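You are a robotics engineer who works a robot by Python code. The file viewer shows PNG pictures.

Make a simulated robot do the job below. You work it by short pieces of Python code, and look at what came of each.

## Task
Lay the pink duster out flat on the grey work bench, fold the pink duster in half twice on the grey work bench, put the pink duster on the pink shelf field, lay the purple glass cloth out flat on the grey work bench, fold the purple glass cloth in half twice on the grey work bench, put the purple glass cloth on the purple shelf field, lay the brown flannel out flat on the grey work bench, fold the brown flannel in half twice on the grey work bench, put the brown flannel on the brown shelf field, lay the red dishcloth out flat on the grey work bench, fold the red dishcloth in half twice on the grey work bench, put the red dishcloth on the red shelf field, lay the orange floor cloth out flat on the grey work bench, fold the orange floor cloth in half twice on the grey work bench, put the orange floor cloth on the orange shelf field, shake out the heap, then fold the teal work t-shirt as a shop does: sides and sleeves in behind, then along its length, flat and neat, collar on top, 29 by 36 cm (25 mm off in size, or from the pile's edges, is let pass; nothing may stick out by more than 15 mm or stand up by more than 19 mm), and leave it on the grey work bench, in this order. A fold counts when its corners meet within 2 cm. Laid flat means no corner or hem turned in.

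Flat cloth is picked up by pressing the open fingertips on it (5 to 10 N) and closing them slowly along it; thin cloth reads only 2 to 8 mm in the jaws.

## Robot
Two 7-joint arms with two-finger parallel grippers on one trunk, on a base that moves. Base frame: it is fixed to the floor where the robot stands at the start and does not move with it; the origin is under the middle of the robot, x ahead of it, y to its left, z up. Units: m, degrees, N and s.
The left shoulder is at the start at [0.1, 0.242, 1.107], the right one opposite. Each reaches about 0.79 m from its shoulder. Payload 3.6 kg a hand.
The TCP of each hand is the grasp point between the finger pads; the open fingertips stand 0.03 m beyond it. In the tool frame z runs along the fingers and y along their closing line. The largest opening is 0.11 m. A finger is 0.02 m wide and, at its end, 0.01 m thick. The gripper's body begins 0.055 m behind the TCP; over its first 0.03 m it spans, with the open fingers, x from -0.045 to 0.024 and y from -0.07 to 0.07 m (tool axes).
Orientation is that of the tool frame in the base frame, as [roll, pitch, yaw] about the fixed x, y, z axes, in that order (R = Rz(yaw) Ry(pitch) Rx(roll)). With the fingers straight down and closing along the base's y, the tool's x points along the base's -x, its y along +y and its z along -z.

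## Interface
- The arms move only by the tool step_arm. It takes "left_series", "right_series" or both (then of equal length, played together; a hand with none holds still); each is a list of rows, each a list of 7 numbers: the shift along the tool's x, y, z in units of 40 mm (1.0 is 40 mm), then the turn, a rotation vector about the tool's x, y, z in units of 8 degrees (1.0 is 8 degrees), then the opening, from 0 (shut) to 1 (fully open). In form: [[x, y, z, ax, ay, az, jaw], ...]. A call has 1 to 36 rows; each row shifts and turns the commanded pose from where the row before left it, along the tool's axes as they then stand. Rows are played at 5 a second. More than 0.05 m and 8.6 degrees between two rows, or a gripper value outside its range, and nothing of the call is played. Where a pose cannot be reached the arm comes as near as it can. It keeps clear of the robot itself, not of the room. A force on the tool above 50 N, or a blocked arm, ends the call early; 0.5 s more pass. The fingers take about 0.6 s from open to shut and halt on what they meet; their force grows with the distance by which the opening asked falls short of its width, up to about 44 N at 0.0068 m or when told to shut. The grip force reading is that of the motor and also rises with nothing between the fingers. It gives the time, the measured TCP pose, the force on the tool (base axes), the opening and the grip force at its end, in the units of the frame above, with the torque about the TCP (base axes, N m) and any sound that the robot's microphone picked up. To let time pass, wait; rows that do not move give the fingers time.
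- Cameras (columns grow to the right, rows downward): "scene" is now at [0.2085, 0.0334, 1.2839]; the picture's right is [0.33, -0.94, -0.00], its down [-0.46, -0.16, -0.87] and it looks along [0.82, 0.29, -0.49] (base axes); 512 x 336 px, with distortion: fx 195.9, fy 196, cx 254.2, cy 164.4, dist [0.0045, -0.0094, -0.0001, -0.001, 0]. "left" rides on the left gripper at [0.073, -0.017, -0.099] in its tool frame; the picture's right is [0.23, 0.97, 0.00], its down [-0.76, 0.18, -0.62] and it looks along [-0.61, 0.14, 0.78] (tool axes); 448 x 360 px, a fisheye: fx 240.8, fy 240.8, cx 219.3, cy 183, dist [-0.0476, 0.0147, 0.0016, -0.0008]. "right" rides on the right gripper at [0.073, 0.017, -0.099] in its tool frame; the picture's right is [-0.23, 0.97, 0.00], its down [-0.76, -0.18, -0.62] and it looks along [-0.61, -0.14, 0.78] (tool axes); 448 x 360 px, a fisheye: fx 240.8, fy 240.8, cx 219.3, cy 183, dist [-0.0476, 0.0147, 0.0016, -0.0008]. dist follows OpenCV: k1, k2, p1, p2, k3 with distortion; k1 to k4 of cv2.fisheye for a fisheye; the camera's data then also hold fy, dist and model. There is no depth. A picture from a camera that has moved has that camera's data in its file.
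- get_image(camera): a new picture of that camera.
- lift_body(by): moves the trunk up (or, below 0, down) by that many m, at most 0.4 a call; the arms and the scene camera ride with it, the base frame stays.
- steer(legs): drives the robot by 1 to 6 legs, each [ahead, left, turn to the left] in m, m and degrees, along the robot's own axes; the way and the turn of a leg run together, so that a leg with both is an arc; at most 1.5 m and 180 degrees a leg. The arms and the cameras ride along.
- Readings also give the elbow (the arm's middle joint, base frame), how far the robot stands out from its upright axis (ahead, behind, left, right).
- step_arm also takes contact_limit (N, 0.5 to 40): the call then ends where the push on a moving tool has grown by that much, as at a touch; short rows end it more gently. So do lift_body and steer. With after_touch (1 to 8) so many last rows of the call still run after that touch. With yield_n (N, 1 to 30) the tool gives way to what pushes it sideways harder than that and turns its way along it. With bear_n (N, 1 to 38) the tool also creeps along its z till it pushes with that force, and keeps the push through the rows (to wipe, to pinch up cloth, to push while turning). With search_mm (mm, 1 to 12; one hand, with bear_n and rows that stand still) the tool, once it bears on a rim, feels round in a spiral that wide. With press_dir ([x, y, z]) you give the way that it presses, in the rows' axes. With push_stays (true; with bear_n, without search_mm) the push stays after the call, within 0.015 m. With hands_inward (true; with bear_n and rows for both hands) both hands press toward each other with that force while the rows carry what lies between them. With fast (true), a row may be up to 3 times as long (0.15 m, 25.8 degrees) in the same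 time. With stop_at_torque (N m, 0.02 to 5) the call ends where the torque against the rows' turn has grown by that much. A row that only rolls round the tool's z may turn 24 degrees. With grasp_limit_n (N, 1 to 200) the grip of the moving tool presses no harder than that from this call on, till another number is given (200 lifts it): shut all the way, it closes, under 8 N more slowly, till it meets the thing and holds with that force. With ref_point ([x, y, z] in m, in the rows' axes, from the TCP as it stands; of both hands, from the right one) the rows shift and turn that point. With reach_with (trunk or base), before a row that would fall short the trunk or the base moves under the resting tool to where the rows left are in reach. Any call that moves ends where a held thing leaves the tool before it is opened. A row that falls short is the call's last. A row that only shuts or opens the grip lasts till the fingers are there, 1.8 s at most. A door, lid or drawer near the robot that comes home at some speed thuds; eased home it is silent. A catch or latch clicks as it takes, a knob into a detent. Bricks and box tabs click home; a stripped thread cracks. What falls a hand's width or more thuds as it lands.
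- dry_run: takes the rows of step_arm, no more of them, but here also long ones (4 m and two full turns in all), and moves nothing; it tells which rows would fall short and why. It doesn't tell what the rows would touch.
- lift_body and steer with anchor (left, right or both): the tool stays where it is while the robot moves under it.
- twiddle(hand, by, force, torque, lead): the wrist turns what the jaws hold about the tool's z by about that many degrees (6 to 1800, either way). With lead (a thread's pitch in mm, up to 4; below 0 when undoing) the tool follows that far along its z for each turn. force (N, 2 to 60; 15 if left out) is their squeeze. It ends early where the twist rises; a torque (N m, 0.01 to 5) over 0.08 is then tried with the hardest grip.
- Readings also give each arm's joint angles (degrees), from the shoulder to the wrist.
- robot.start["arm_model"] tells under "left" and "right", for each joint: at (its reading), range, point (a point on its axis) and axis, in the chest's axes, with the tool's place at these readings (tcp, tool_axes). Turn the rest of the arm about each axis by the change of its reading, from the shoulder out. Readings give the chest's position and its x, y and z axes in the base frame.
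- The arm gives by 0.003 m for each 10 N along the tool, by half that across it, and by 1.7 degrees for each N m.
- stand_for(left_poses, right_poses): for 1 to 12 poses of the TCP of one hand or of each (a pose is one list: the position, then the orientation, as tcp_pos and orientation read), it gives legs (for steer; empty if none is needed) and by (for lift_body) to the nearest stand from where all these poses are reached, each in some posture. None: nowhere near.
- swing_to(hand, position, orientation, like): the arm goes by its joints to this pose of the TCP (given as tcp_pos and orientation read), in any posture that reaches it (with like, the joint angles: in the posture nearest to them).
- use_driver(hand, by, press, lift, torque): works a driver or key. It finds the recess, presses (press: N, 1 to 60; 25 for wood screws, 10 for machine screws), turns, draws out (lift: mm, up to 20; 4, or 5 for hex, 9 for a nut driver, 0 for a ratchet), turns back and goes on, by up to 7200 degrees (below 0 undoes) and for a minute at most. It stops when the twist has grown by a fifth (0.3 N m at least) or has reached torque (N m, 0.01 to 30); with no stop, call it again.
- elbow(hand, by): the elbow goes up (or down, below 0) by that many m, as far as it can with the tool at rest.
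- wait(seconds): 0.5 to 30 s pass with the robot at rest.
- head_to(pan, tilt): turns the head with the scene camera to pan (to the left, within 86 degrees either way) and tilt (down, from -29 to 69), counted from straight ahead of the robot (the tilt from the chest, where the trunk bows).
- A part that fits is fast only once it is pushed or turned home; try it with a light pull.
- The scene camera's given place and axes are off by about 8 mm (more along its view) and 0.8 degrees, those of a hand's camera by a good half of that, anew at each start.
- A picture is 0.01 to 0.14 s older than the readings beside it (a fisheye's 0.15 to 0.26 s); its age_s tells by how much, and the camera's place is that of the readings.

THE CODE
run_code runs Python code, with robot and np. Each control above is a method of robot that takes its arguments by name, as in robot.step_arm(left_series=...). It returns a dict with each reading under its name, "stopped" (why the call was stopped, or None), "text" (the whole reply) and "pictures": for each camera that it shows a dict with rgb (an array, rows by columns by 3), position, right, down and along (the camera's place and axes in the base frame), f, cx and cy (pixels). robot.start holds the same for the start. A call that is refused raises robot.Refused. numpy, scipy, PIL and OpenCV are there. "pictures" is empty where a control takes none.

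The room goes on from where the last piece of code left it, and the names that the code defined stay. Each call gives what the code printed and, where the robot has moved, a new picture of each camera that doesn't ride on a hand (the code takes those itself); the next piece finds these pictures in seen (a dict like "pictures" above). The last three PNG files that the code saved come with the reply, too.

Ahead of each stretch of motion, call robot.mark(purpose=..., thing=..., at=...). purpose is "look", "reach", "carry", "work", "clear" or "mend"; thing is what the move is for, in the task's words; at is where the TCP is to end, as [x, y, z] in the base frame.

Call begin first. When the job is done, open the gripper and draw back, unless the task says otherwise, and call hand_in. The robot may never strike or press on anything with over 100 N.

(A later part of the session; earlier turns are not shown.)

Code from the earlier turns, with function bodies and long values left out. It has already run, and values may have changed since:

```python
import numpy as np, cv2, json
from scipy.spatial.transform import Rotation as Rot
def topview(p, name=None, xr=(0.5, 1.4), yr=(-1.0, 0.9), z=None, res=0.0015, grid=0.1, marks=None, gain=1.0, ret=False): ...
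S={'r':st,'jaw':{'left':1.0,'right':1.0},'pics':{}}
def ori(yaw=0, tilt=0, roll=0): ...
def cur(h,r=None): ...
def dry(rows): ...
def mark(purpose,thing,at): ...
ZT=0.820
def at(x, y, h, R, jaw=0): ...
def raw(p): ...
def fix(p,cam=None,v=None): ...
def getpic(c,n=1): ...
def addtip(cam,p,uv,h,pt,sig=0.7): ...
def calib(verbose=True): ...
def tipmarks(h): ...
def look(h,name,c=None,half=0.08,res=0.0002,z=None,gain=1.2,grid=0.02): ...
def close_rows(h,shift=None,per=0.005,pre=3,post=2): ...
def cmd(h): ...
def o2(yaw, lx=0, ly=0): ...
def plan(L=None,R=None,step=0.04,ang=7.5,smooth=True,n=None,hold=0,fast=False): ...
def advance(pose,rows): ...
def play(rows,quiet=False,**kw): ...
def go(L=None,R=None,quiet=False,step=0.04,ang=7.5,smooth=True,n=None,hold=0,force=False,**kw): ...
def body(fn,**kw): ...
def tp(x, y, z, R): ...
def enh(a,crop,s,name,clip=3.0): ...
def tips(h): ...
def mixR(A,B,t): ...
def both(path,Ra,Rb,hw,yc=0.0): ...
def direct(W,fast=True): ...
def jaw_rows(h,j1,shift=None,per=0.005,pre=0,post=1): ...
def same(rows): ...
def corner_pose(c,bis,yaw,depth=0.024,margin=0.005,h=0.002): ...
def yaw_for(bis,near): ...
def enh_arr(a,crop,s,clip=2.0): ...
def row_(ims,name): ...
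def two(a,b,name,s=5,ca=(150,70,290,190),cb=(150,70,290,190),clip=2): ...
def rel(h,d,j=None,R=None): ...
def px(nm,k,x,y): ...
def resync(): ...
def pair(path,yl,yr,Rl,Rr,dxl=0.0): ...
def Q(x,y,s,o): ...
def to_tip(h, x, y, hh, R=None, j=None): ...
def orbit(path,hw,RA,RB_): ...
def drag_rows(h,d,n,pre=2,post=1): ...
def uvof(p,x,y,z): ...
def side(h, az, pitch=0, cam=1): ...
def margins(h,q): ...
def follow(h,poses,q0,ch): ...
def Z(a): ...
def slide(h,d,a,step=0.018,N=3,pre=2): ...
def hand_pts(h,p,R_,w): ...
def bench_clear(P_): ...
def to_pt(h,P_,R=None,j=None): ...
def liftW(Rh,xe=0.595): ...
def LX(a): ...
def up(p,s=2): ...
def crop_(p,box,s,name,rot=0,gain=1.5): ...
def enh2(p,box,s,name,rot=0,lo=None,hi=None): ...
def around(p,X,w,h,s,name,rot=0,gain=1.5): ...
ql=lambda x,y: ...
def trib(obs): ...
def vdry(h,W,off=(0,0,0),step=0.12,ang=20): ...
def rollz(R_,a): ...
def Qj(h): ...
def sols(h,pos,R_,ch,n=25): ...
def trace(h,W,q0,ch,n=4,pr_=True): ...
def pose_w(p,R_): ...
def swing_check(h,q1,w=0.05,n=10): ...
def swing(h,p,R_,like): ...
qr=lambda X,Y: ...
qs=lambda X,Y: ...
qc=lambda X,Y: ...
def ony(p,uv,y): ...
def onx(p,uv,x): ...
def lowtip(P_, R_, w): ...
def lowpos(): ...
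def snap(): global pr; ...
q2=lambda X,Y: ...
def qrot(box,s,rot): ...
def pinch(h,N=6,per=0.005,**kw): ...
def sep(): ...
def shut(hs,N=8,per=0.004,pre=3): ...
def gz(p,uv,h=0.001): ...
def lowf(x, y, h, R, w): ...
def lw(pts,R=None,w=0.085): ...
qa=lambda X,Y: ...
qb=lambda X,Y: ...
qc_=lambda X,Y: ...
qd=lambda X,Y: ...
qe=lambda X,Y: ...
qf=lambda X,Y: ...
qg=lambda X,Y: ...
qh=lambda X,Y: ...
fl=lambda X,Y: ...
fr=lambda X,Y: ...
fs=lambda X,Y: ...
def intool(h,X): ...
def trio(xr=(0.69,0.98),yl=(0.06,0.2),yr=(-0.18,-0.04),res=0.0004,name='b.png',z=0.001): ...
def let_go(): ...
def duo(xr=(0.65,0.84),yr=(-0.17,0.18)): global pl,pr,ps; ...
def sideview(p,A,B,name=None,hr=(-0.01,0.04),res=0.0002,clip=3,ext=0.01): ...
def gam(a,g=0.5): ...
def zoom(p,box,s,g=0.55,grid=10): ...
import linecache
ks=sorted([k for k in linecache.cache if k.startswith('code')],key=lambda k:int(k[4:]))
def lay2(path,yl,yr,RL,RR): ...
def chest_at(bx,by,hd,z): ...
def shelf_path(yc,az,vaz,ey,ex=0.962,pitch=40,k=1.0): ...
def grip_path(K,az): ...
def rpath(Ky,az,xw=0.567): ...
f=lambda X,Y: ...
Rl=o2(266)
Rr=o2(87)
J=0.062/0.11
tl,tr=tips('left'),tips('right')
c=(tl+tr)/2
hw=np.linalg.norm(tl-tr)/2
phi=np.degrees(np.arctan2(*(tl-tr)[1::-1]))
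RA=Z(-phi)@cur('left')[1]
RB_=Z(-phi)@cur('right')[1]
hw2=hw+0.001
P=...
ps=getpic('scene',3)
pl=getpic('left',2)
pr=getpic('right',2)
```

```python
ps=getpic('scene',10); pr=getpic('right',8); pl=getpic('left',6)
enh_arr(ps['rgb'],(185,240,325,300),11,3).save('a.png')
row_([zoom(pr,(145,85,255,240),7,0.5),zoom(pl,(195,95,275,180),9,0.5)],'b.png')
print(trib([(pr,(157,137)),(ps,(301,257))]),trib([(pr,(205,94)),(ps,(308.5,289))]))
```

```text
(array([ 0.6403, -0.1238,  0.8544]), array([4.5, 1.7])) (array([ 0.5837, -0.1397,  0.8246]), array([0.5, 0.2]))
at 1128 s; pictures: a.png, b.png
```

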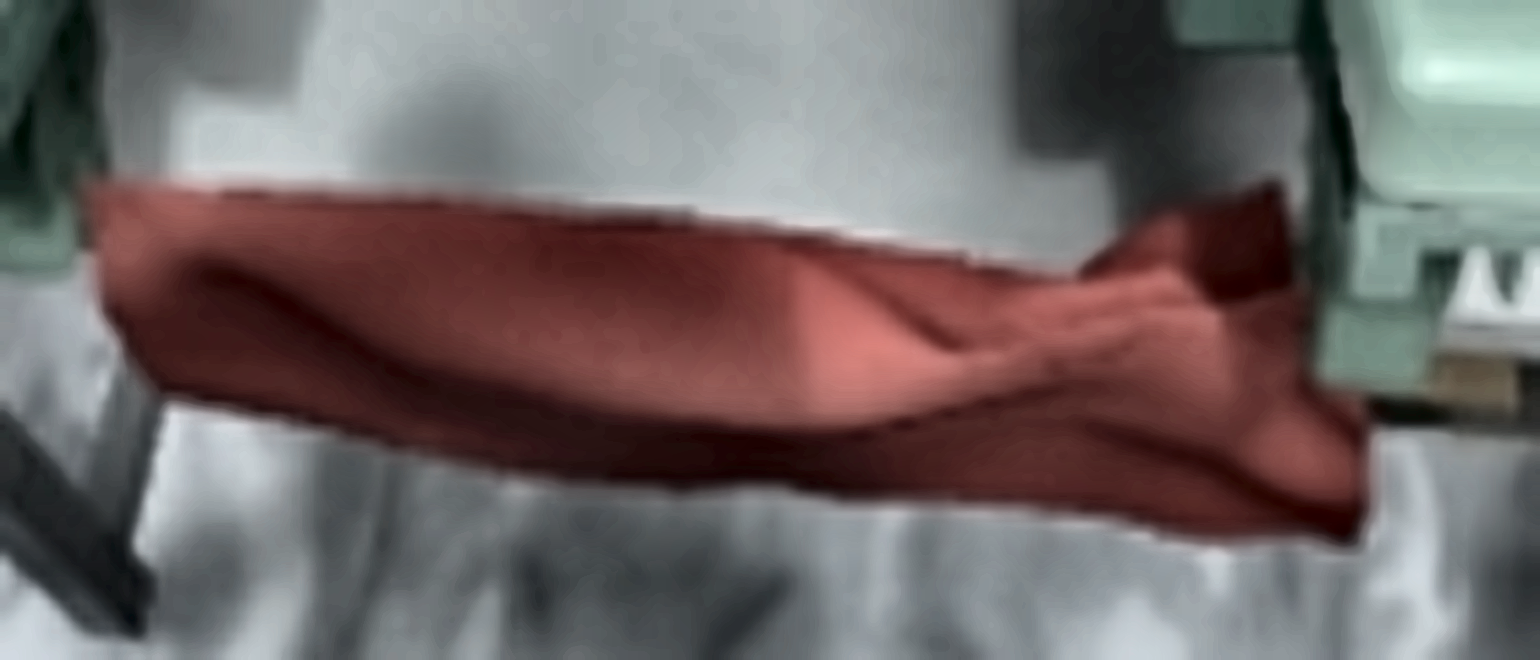

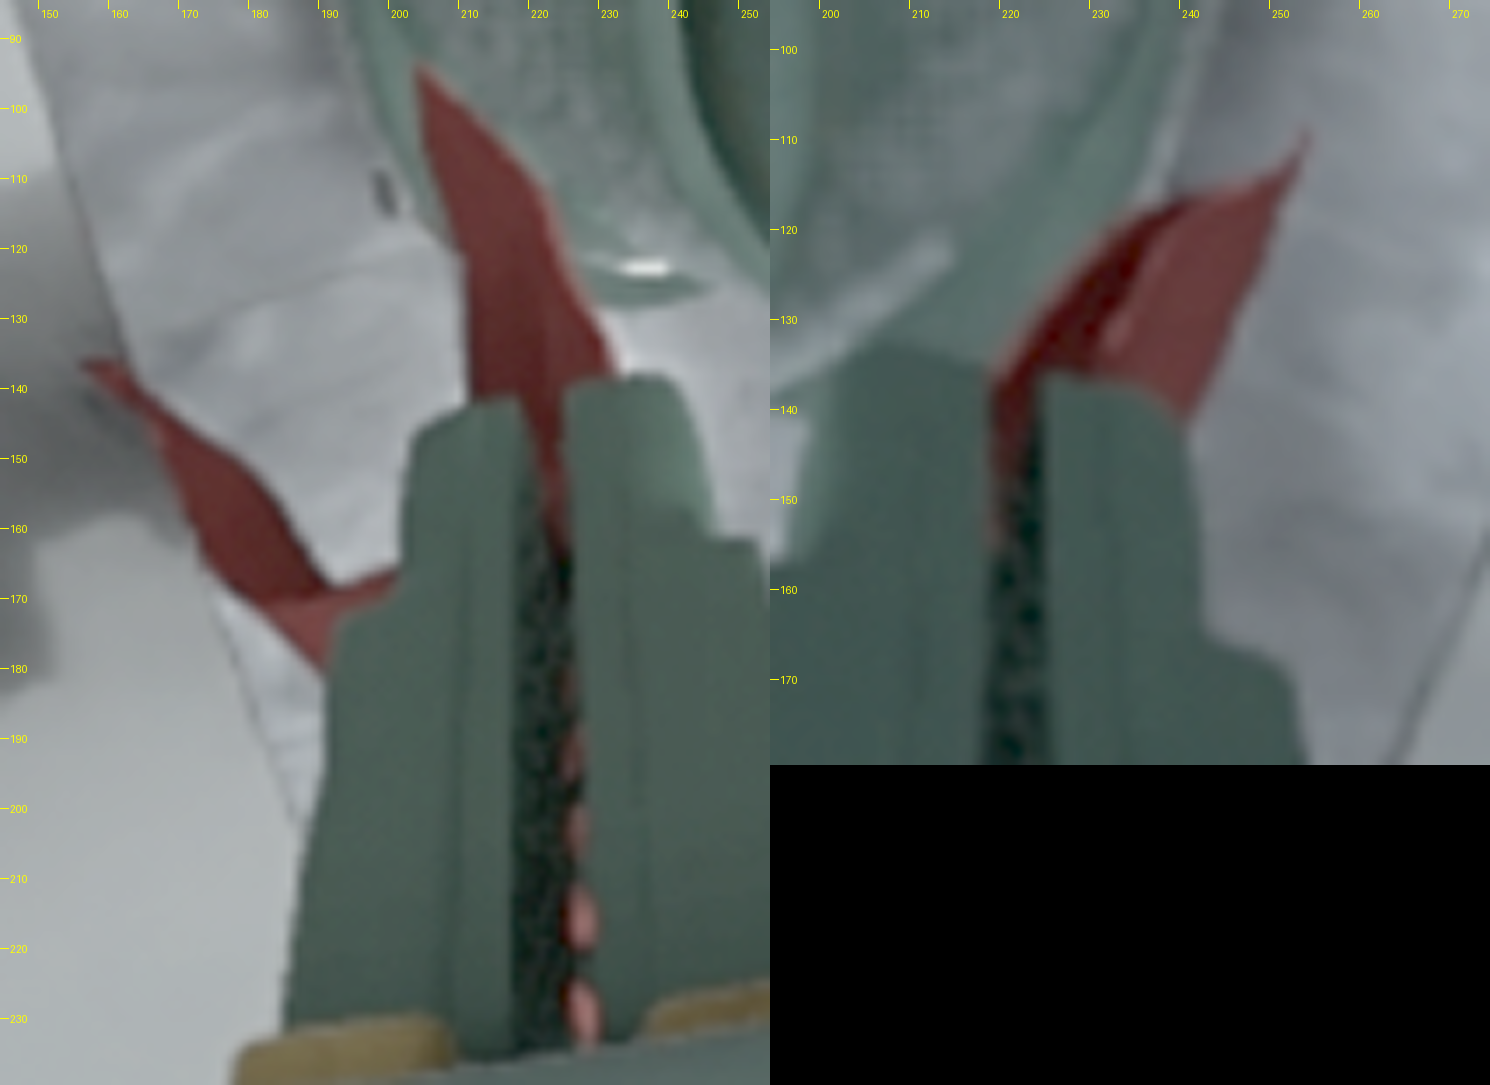

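```python
P=orbit([(0.580,0.0,0.088,90,-18),(0.578,0.0,0.052,90,-20),(0.60,0.0,0.043,90,-23)],hw2+0.001,RA,RB_)
r=go(**P,step=0.02,hold=1)
ps=getpic('scene',5); pl=getpic('left',3); pr=getpic('right',3)
enh_arr(ps['rgb'],(175,240,335,320),9,2).save('a.png')
row_([zoom(pl,(100,40,340,240),3,0.6,grid=20),zoom(pr,(100,40,340,240),3,0.6,grid=20)],'b.png')
```

```text
t 1129.6 stopped: None
  left [0.6122 0.1262 0.8882] [-89.5   0.1 -23.3] F [ 0.5  0.3 -0.3] w 0.002 g 30.3 q [67, 42, -81, 119, -132, 118, 127]
  right [ 0.6118 -0.1262  0.8859] [91.5  0.1 23.3] F [-0.2  0.3  0. ] w 0.0029 g 15.4 q [92, 28, -109, 113, 126, -89, 16]
  base [ 0.296 -0.031] -0.6 chest [ 0.348 -0.031  1.199] bow 7.9 trunk [-0.312, 0.451]
at 1131 s; pictures: scene, a.png, b.png
```

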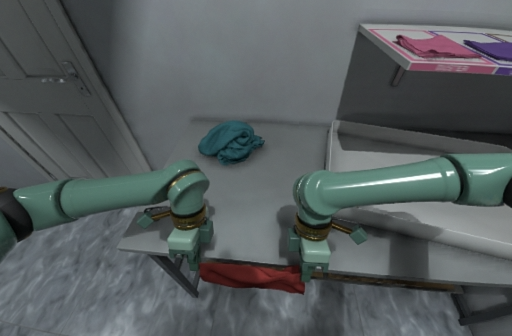

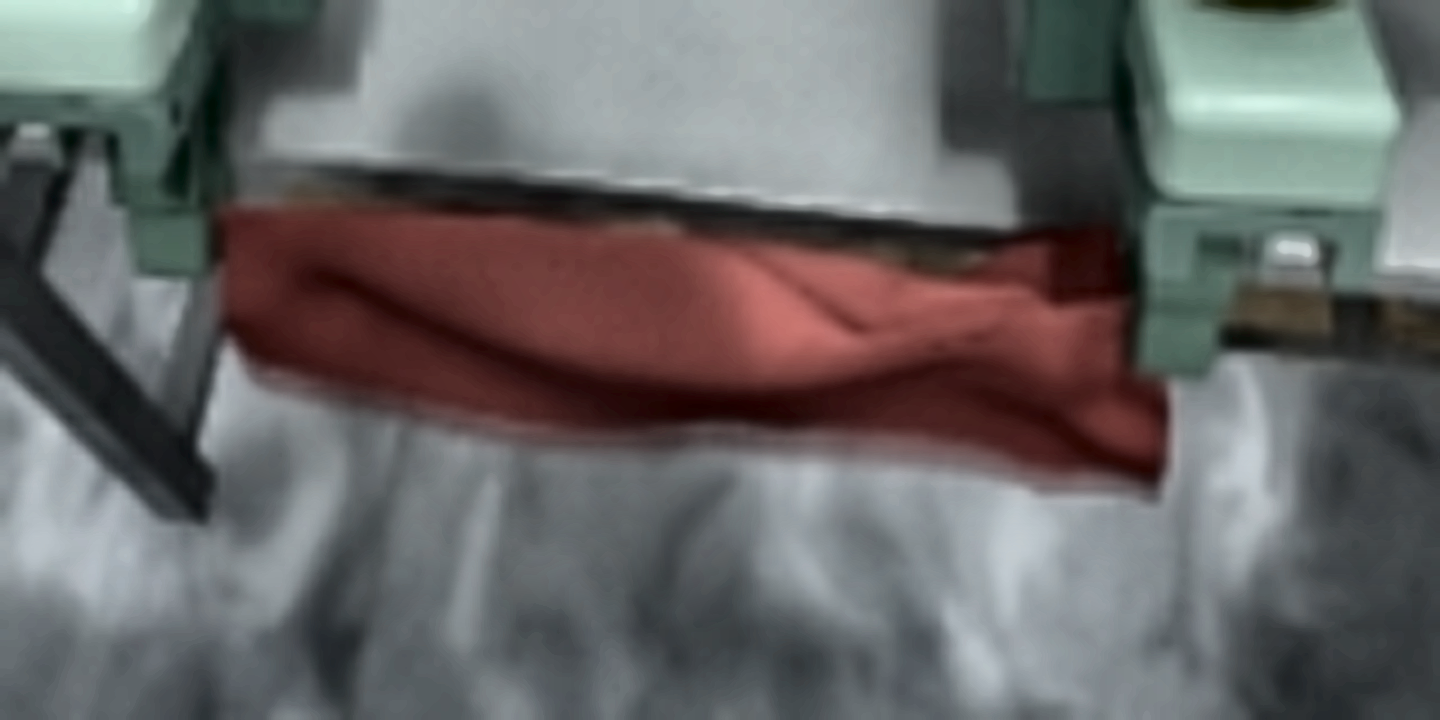

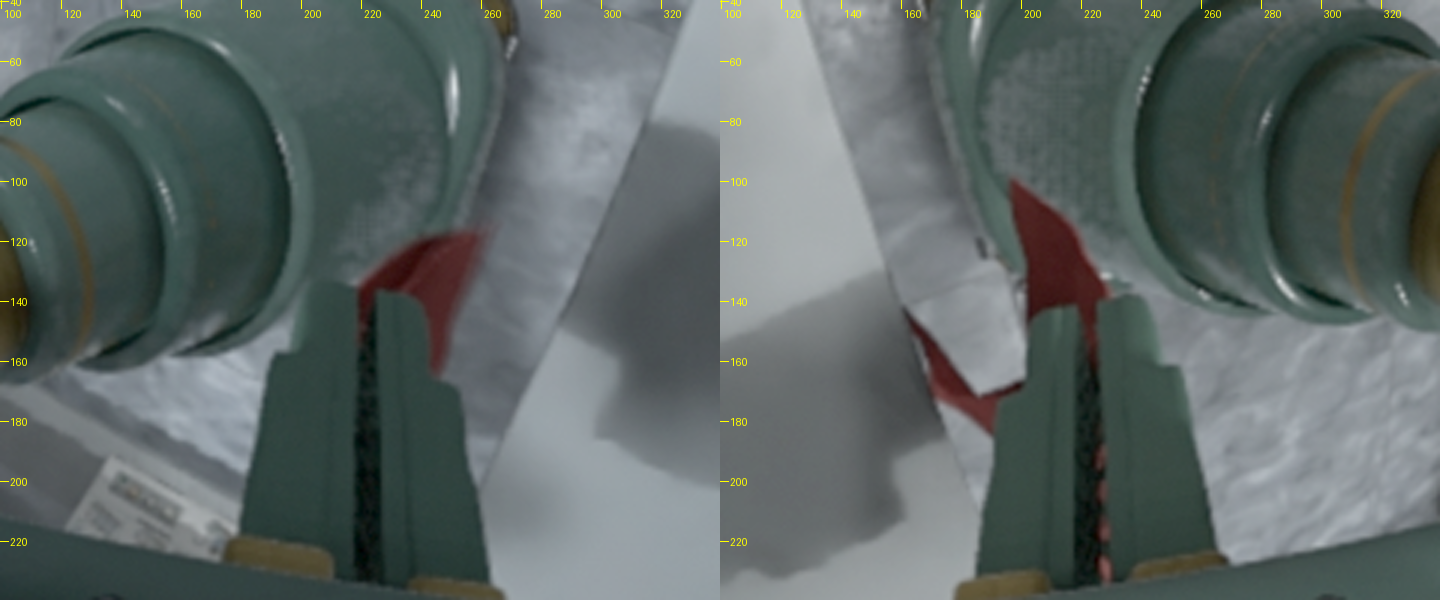

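```python
mark('work','red dishcloth',(0.79,0.125,0.86))
for lean,xe in((-38,0.772),(-35,0.77),(-32,0.765),(-30,0.76)):
    P=orbit([(0.635,0,0.037,90,-26),(0.685,0,0.028,90,-30),(0.74,0,0.02,90,lean),(xe,0,0.015,90,lean)],hw2+0.002,RA,RB_)
    t=dry(plan(**P,step=0.022)); print(lean,t[:120])
    if 'every row is in reach' in t: break
r=go(**P,step=0.022,hold=1)
ps=getpic('scene',4); pl=getpic('left',3); pr=getpic('right',3)
topview(ps,'a.png',xr=(0.62,0.88),yr=(-0.2,0.2),res=0.0004,grid=0.02,gain=1.4,marks=np.r_[tipmarks('left'),tipmarks('right')])
row_([zoom(pl,(90,40,340,240),3,0.6,grid=20),zoom(pr,(100,40,350,240),3,0.6,grid=20)],'b.png')
```

```text
-38 every row is in reach
t 1133.6 stopped: None
  left [0.7918 0.1288 0.8565] [-89.5  -0.5 -37.8] F [ 0.1 -0.2 -0.3] w 0.002 g 31.1 q [81, 14, -96, 45, -121, 130, 77]
  right [ 0.7889 -0.1267  0.8551] [91.4  0.7 38. ] F [-0.2  0.4  0.1] w 0.0029 g 15.3 q [81, 1, -100, 33, 156, -130, -13]
  base [ 0.296 -0.031] -0.6 chest [ 0.349 -0.031  1.198] bow 7.9 trunk [-0.312, 0.451]
at 1134 s; pictures: scene, a.png, b.png
```

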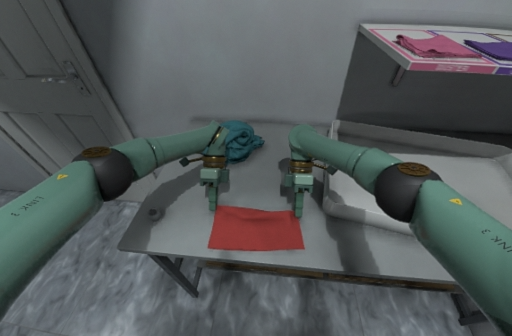

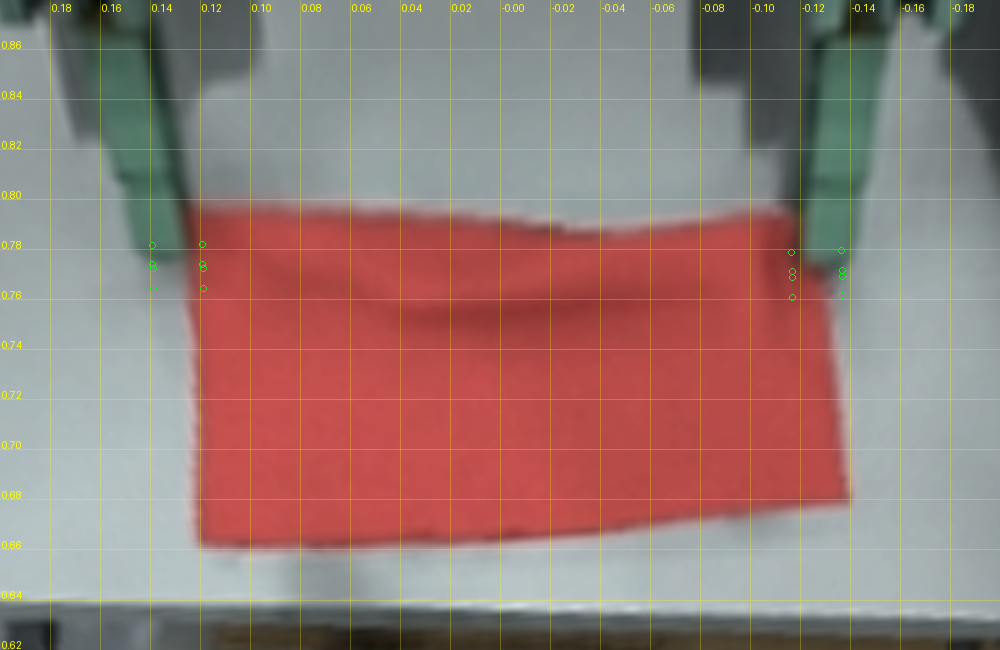

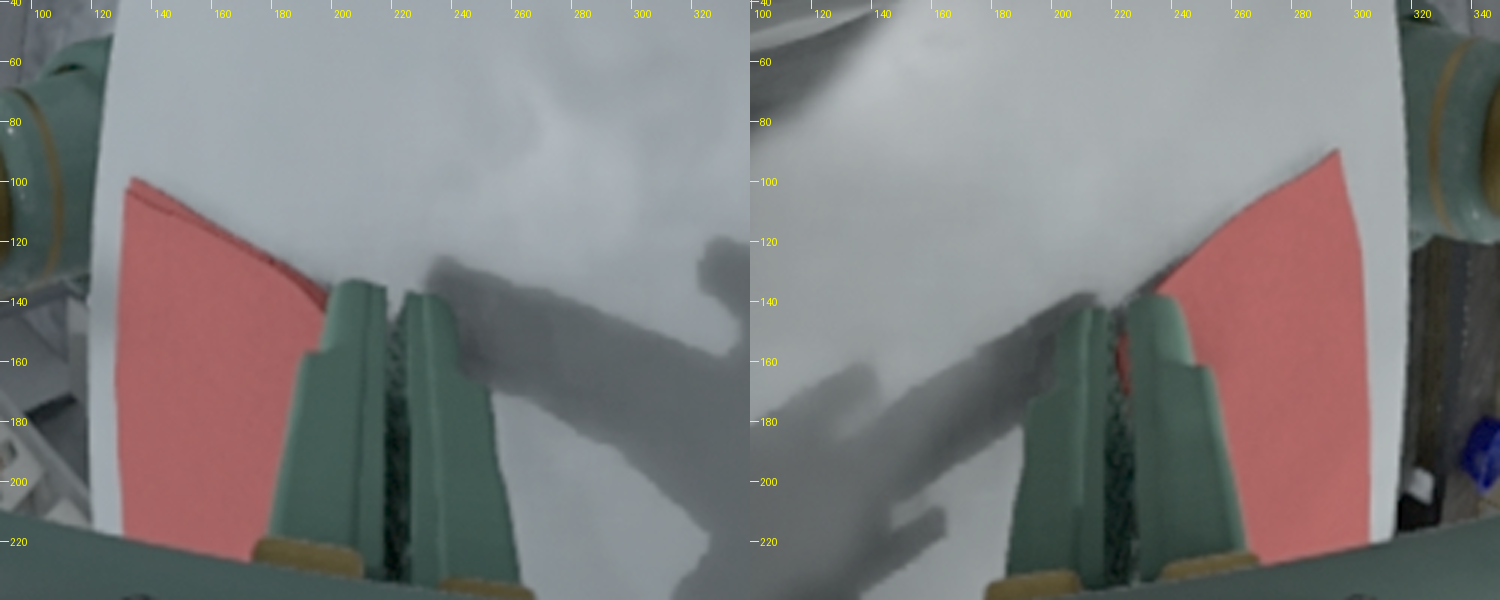

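```python
mark('clear','red dishcloth',(0.77,0.17,0.88))
let_go()
A=Rot.from_rotvec(np.radians([0,-14,0])).as_matrix()
RL1=cmd('left')[1]; RR1=cmd('right')[1]
go(L=[rel('left',(0.003,0.016,0.001)),rel('left',(0.0,0.03,0.005)),rel('left',(-0.025,0.04,0.04),R=A@RL1,j=0.4)],R=[rel('right',(0.003,-0.016,0.001)),rel('right',(0.0,-0.03,0.005)),rel('right',(-0.03,-0.04,0.035),R=A@RR1,j=0.6)],step=0.014,hold=1)
ps=getpic('scene',6); pl=getpic('left',4); pr=getpic('right',6)
topview(ps,'a.png',xr=(0.62,0.84),yr=(-0.18,0.18),res=0.0003,grid=0.02,gain=1.4)
row_([zoom(pl,(70,60,330,260),3,0.6,grid=20),zoom(pr,(130,60,370,260),4,0.55,grid=20)],'b.png')
sideview(pr,(0.66,-0.135),(0.81,-0.125),'c.png',hr=(-0.02,0.04),res=0.00015)
```

```text
t 1136.9 stopped: None
  left [0.7683 0.1652 0.8947] [-89.6  -0.2 -23.9] F [-0.3 -0.2  0.7] w 0.0438 g 0.0 q [82, 34, -88, 81, -126, 120, 98]
  right [ 0.7616 -0.1678  0.8866] [91.5  0.4 24.2] F [-0.3  0.1  1.2] w 0.0662 g 0.0 q [82, 24, -90, 78, 135, -118, 1]
  base [ 0.296 -0.031] -0.6 chest [ 0.349 -0.031  1.198] bow 7.9 trunk [-0.312, 0.451]
at 1137 s; pictures: scene, a.png, b.png, c.png
```

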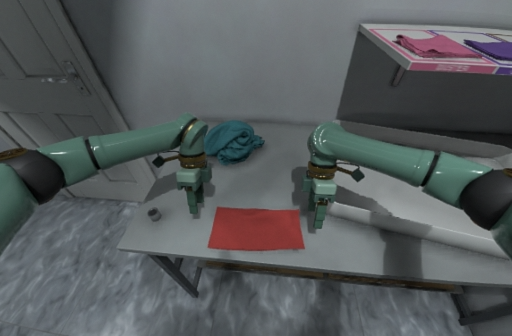

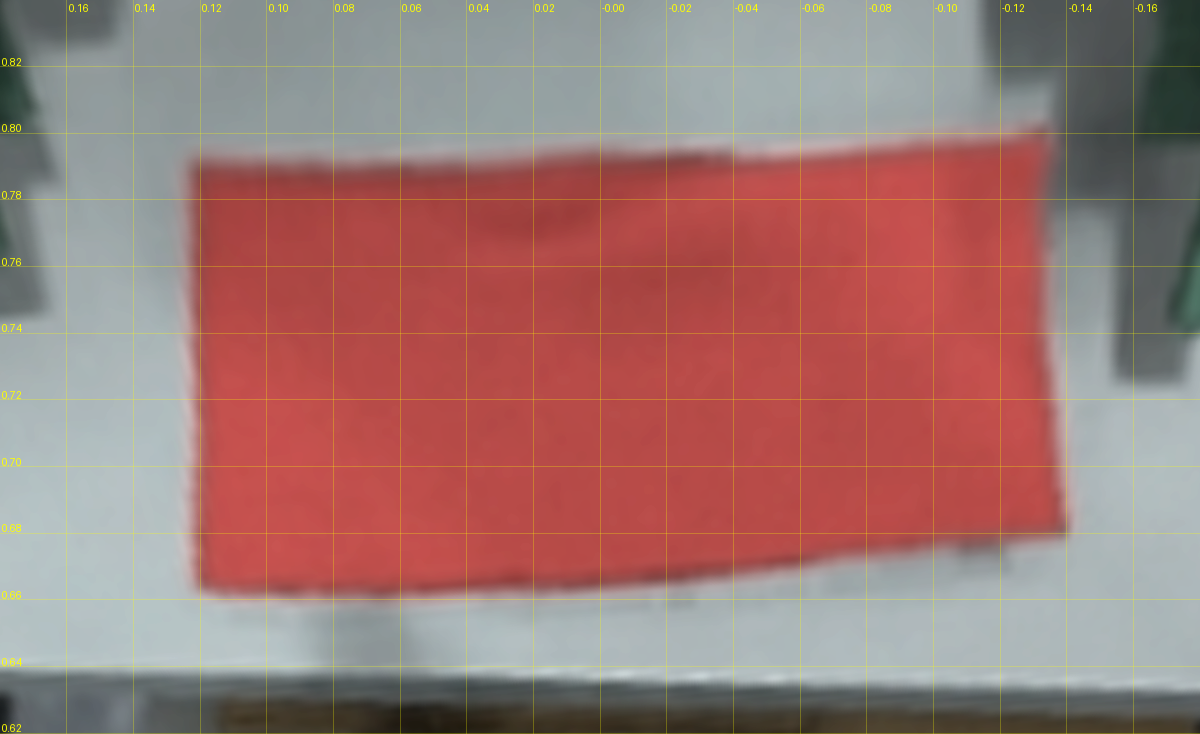

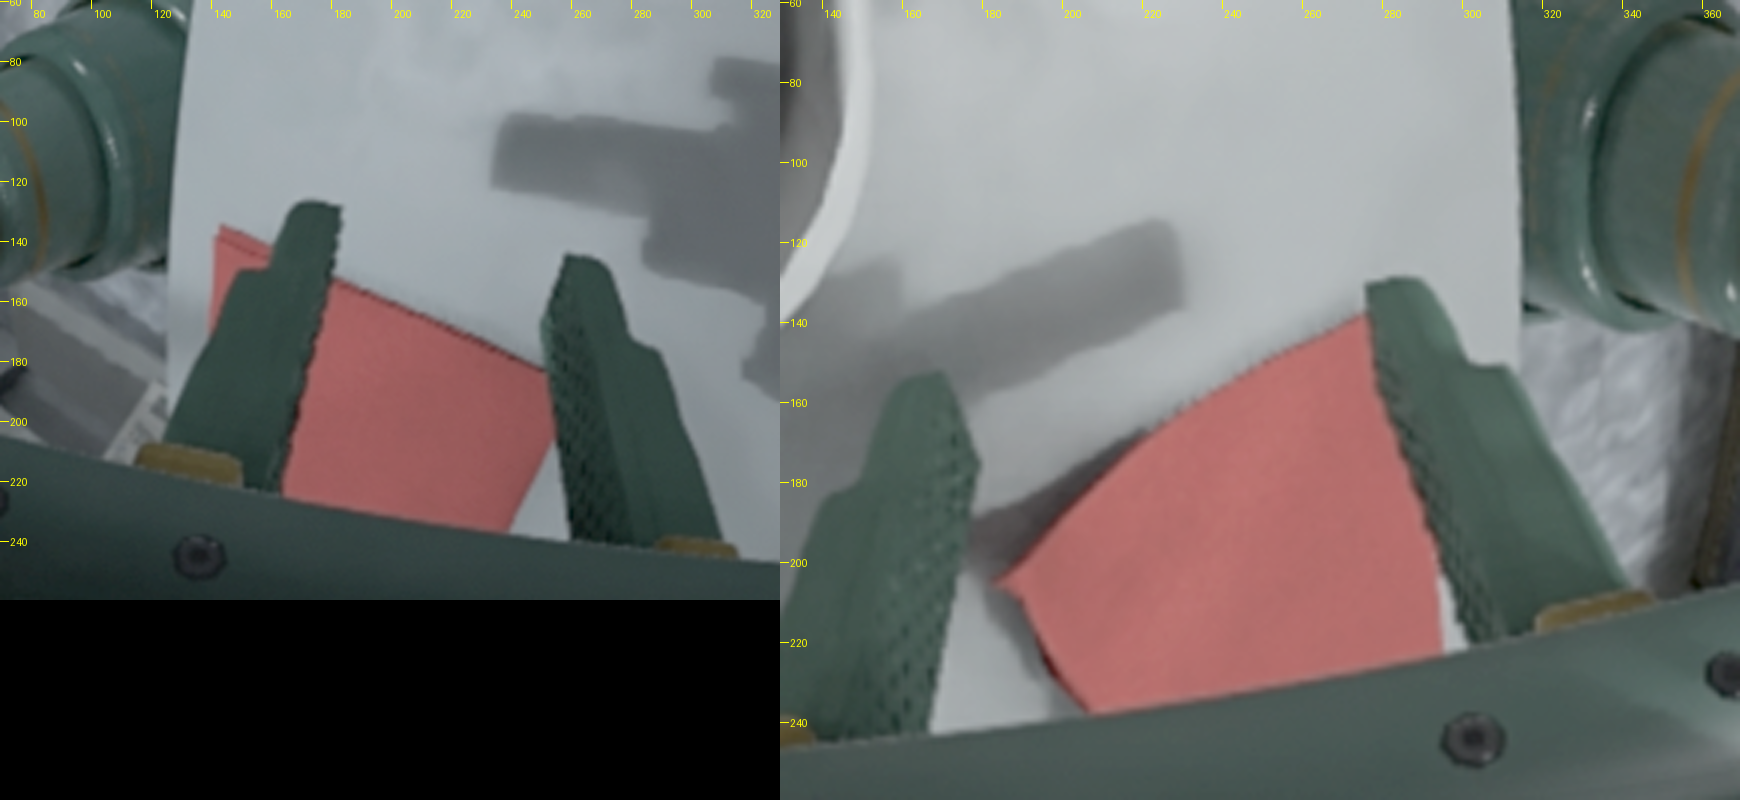

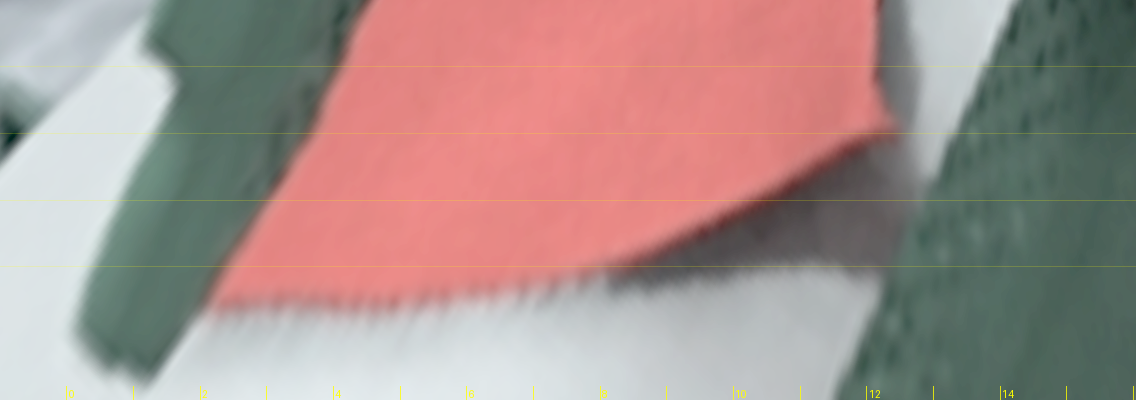

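```python
Rv=ori(75,48)
mark('look','red dishcloth',(0.70,-0.19,0.87))
W=[(tp(0.705,-0.172,ZT+0.032,Rv),Rv,0.75)]
P_=hand_pts('right',W[0][0],Rv,0.08); print(P_[np.argsort(P_[:,2])[:4]].round(3), P_[np.argsort(-P_[:,0])[:4]].round(3))
go(R=W,step=0.03,hold=1)
pr=getpic('right',8); prV=pr
zoom(pr,(100,80,340,240),6,0.5,grid=20).save('b.png')
```

```text
[[ 0.655 -0.166  0.845]
 [ 0.665 -0.168  0.845]
 [ 0.742 -0.189  0.845]
 [ 0.752 -0.191  0.845]] [[ 0.76  -0.236  0.927]
 [ 0.755 -0.178  0.859]
 [ 0.755 -0.257  0.947]
 [ 0.752 -0.267  0.891]]
t 1139.1 stopped: None
  left [0.7683 0.1654 0.8944] [-89.6  -0.2 -24.1] F [-0.2  0.4 -1. ] w 0.0438 g 0.1 q [82, 34, -88, 81, -126, 120, 98]
  right [ 0.6988 -0.1934  0.8688] [75.  47.5 -0. ] F [-1.1  0.3 -0.4] w 0.0822 g 0.1 q [41, 62, -62, 118, 96, -45, -26]
  base [ 0.296 -0.031] -0.6 chest [ 0.349 -0.031  1.198] bow 7.9 trunk [-0.312, 0.451]
at 1139 s; pictures: scene, b.png
```

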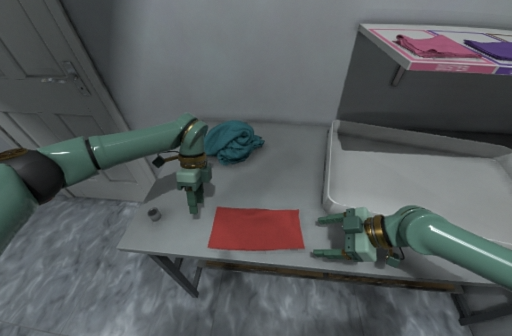

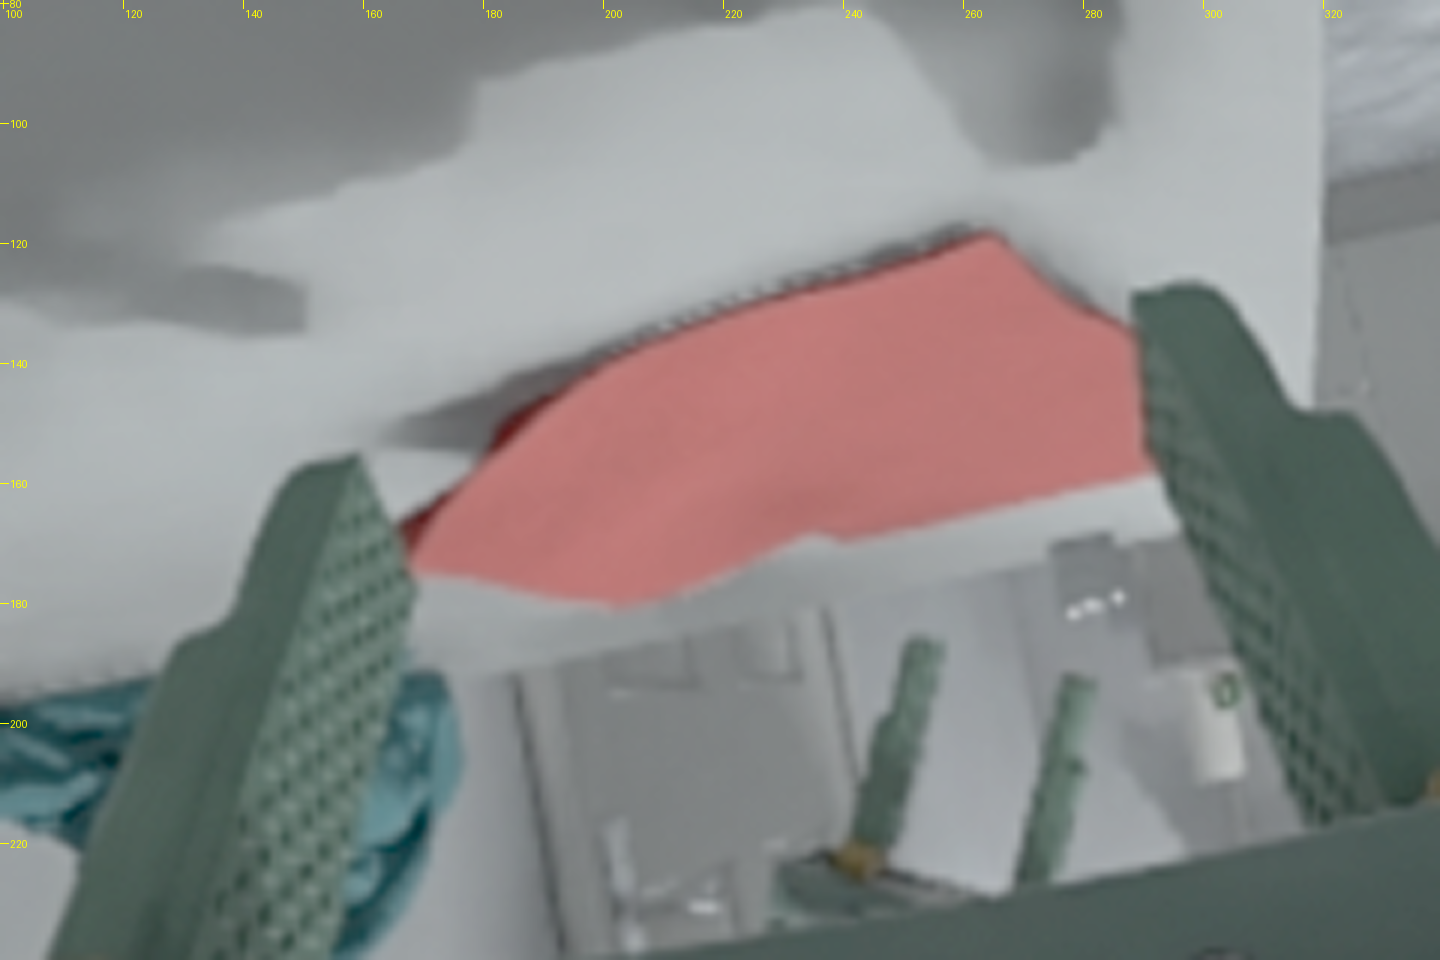

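```python
print(gz(prV,[(181,153),(190,146),(264,118)],0.001).round(4))
Rv2=ori(155,28); R1=ori(105,28)
mark('look','red dishcloth',(0.83,-0.16,0.90))
W=[(tp(0.72,-0.16,ZT+0.085,R1),R1,0.8),(tp(0.80,-0.135,ZT+0.06,Rv2),Rv2,0.85)]
go(R=W,step=0.03,hold=1)
pr=getpic('right',8); prV2=pr
zoom(pr,(110,60,350,240),6,0.5,grid=20).save('b.png')
```

```text
[[ 0.7782 -0.1009  0.821 ]
 [ 0.7581 -0.1159  0.821 ]
 [ 0.6807 -0.1359  0.821 ]]
t 1142.4 stopped: None
  left [0.7683 0.1654 0.8944] [-89.6  -0.2 -24.1] F [-0.6  0.2 -0.2] w 0.0438 g 0.0 q [82, 34, -88, 81, -126, 120, 98]
  right [ 0.8113 -0.1409  0.9049] [154.9  28.2   0.2] F [ 0.   0.4 -1.1] w 0.0944 g 0.1 q [77, 17, -74, 60, 137, -124, -70]
  base [ 0.296 -0.031] -0.6 chest [ 0.349 -0.03   1.198] bow 7.9 trunk [-0.312, 0.451]
at 1142 s; pictures: scene, b.png
```

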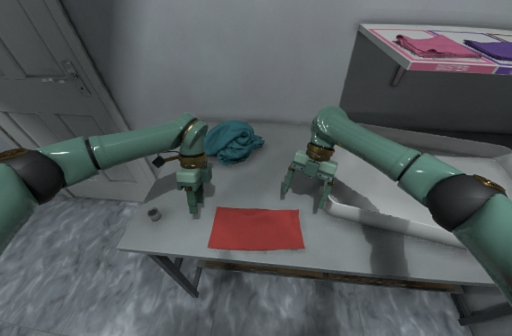

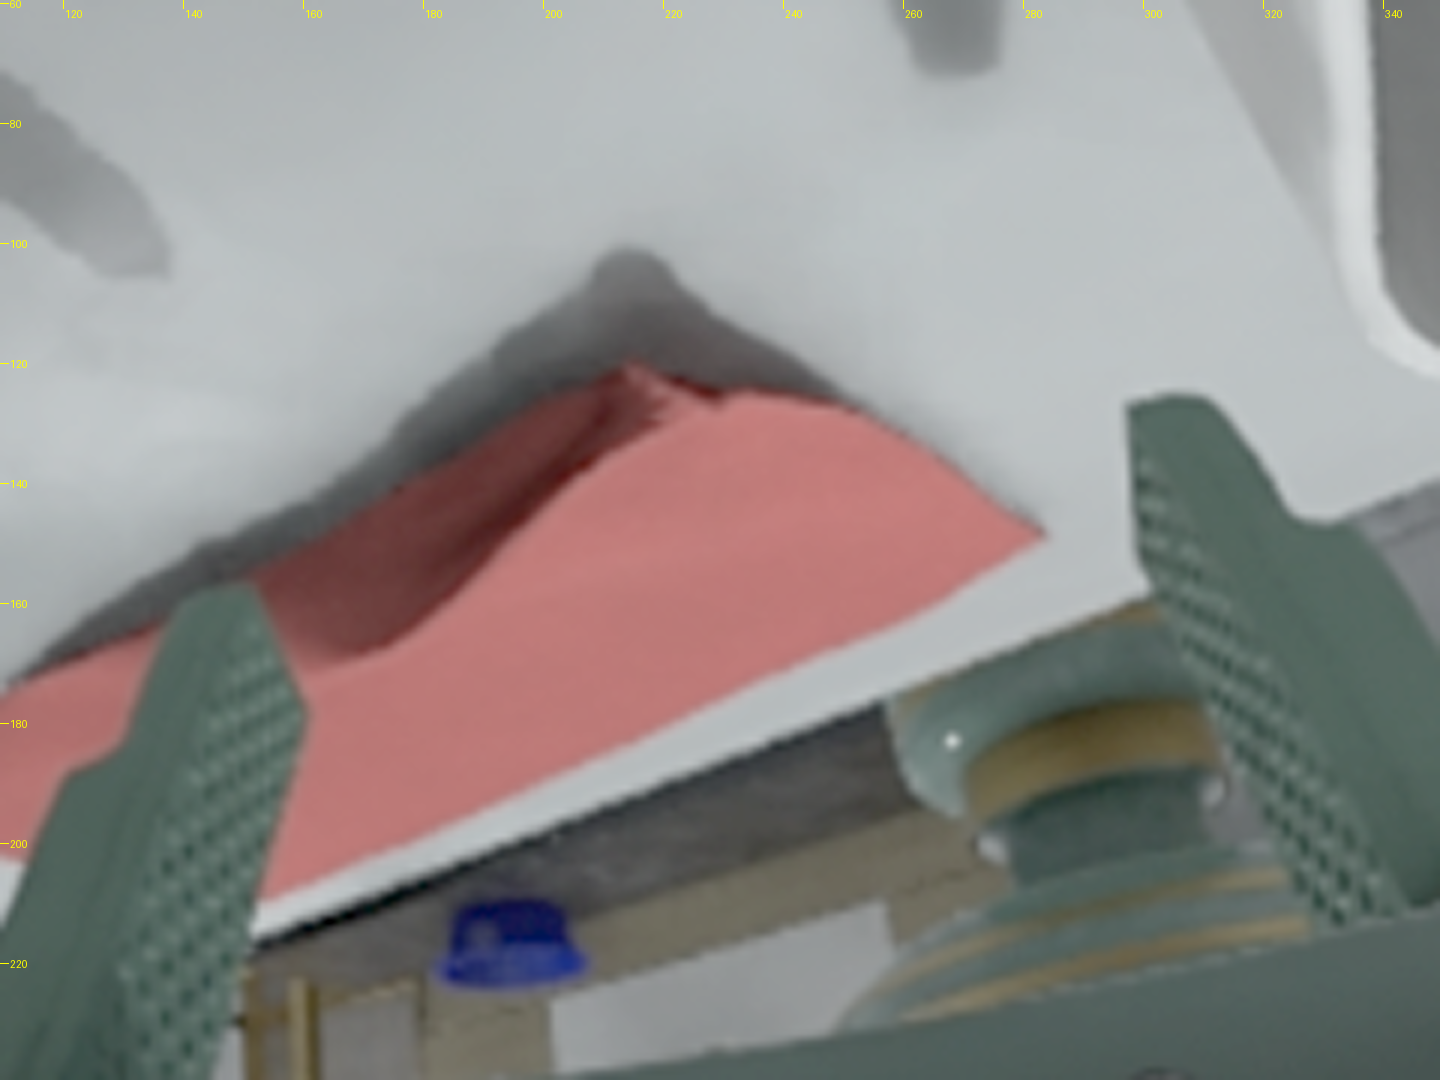

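```python
zoom(prV2,(190,100,260,145),18,0.5).save('a.png'); zoom(prV,(155,135,215,190),18,0.5).save('b.png')
for a in((167,174),(166,166),(181,153),(178,158)):
    for b in((214,120),(229,127),(236,124),(222,128)):
        X,e=trib([(prV,a),(prV2,b)]); 
        if max(e)<3: print(a,b,X,e)
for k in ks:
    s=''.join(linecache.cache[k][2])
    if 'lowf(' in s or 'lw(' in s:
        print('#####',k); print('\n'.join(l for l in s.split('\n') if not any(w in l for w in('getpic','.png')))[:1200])
```

```text
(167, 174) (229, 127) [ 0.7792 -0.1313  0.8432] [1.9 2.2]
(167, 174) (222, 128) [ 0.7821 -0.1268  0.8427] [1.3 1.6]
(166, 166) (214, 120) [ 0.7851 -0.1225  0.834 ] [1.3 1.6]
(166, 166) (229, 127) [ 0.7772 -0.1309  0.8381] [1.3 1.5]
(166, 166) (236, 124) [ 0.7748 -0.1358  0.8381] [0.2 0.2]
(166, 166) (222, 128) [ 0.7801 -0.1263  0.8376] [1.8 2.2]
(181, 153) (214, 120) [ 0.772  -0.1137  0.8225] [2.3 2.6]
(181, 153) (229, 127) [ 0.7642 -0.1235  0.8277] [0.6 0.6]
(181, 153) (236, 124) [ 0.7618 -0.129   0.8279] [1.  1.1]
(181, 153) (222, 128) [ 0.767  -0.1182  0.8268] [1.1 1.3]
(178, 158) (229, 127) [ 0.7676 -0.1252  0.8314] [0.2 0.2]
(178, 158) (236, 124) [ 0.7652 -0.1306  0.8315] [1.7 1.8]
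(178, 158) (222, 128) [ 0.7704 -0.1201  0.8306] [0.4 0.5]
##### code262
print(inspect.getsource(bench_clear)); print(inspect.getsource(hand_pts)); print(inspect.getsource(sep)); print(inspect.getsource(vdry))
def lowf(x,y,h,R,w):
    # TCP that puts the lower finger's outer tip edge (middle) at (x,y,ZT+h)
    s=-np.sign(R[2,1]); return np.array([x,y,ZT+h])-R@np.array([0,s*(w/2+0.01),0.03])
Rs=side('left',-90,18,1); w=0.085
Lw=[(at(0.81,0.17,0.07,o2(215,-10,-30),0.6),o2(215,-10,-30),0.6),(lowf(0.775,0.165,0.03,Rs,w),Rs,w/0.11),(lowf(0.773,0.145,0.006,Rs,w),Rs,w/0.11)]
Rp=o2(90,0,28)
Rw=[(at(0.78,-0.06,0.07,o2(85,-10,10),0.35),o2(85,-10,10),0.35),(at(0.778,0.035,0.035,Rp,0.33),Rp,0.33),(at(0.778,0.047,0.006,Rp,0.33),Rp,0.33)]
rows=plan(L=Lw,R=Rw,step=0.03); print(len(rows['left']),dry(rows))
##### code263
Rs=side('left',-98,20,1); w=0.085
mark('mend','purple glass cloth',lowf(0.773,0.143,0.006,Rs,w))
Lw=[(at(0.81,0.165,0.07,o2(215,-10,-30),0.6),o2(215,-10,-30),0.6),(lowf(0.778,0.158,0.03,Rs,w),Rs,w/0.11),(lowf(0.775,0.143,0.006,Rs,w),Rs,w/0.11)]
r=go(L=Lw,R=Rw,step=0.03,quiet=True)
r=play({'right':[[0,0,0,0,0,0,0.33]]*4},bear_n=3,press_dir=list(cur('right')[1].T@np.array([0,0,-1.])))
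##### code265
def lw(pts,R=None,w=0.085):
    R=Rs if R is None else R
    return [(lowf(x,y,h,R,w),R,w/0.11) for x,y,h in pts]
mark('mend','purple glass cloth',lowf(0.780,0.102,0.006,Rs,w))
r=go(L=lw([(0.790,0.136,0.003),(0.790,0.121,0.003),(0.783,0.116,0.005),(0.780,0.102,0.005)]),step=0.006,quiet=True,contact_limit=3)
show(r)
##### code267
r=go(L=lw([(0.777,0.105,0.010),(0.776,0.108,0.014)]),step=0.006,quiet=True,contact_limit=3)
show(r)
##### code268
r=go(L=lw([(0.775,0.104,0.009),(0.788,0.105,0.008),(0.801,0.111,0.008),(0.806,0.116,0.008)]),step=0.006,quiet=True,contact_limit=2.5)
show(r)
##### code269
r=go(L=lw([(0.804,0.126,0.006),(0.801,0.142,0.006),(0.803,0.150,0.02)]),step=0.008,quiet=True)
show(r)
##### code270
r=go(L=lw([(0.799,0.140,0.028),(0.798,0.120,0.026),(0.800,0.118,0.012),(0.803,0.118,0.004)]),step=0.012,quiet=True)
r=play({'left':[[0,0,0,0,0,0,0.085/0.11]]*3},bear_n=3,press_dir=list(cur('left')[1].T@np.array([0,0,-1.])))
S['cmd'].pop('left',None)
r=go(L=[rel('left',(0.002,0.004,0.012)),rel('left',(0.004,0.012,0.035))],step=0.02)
at 1142 s; pictures: a.png, b.png
```

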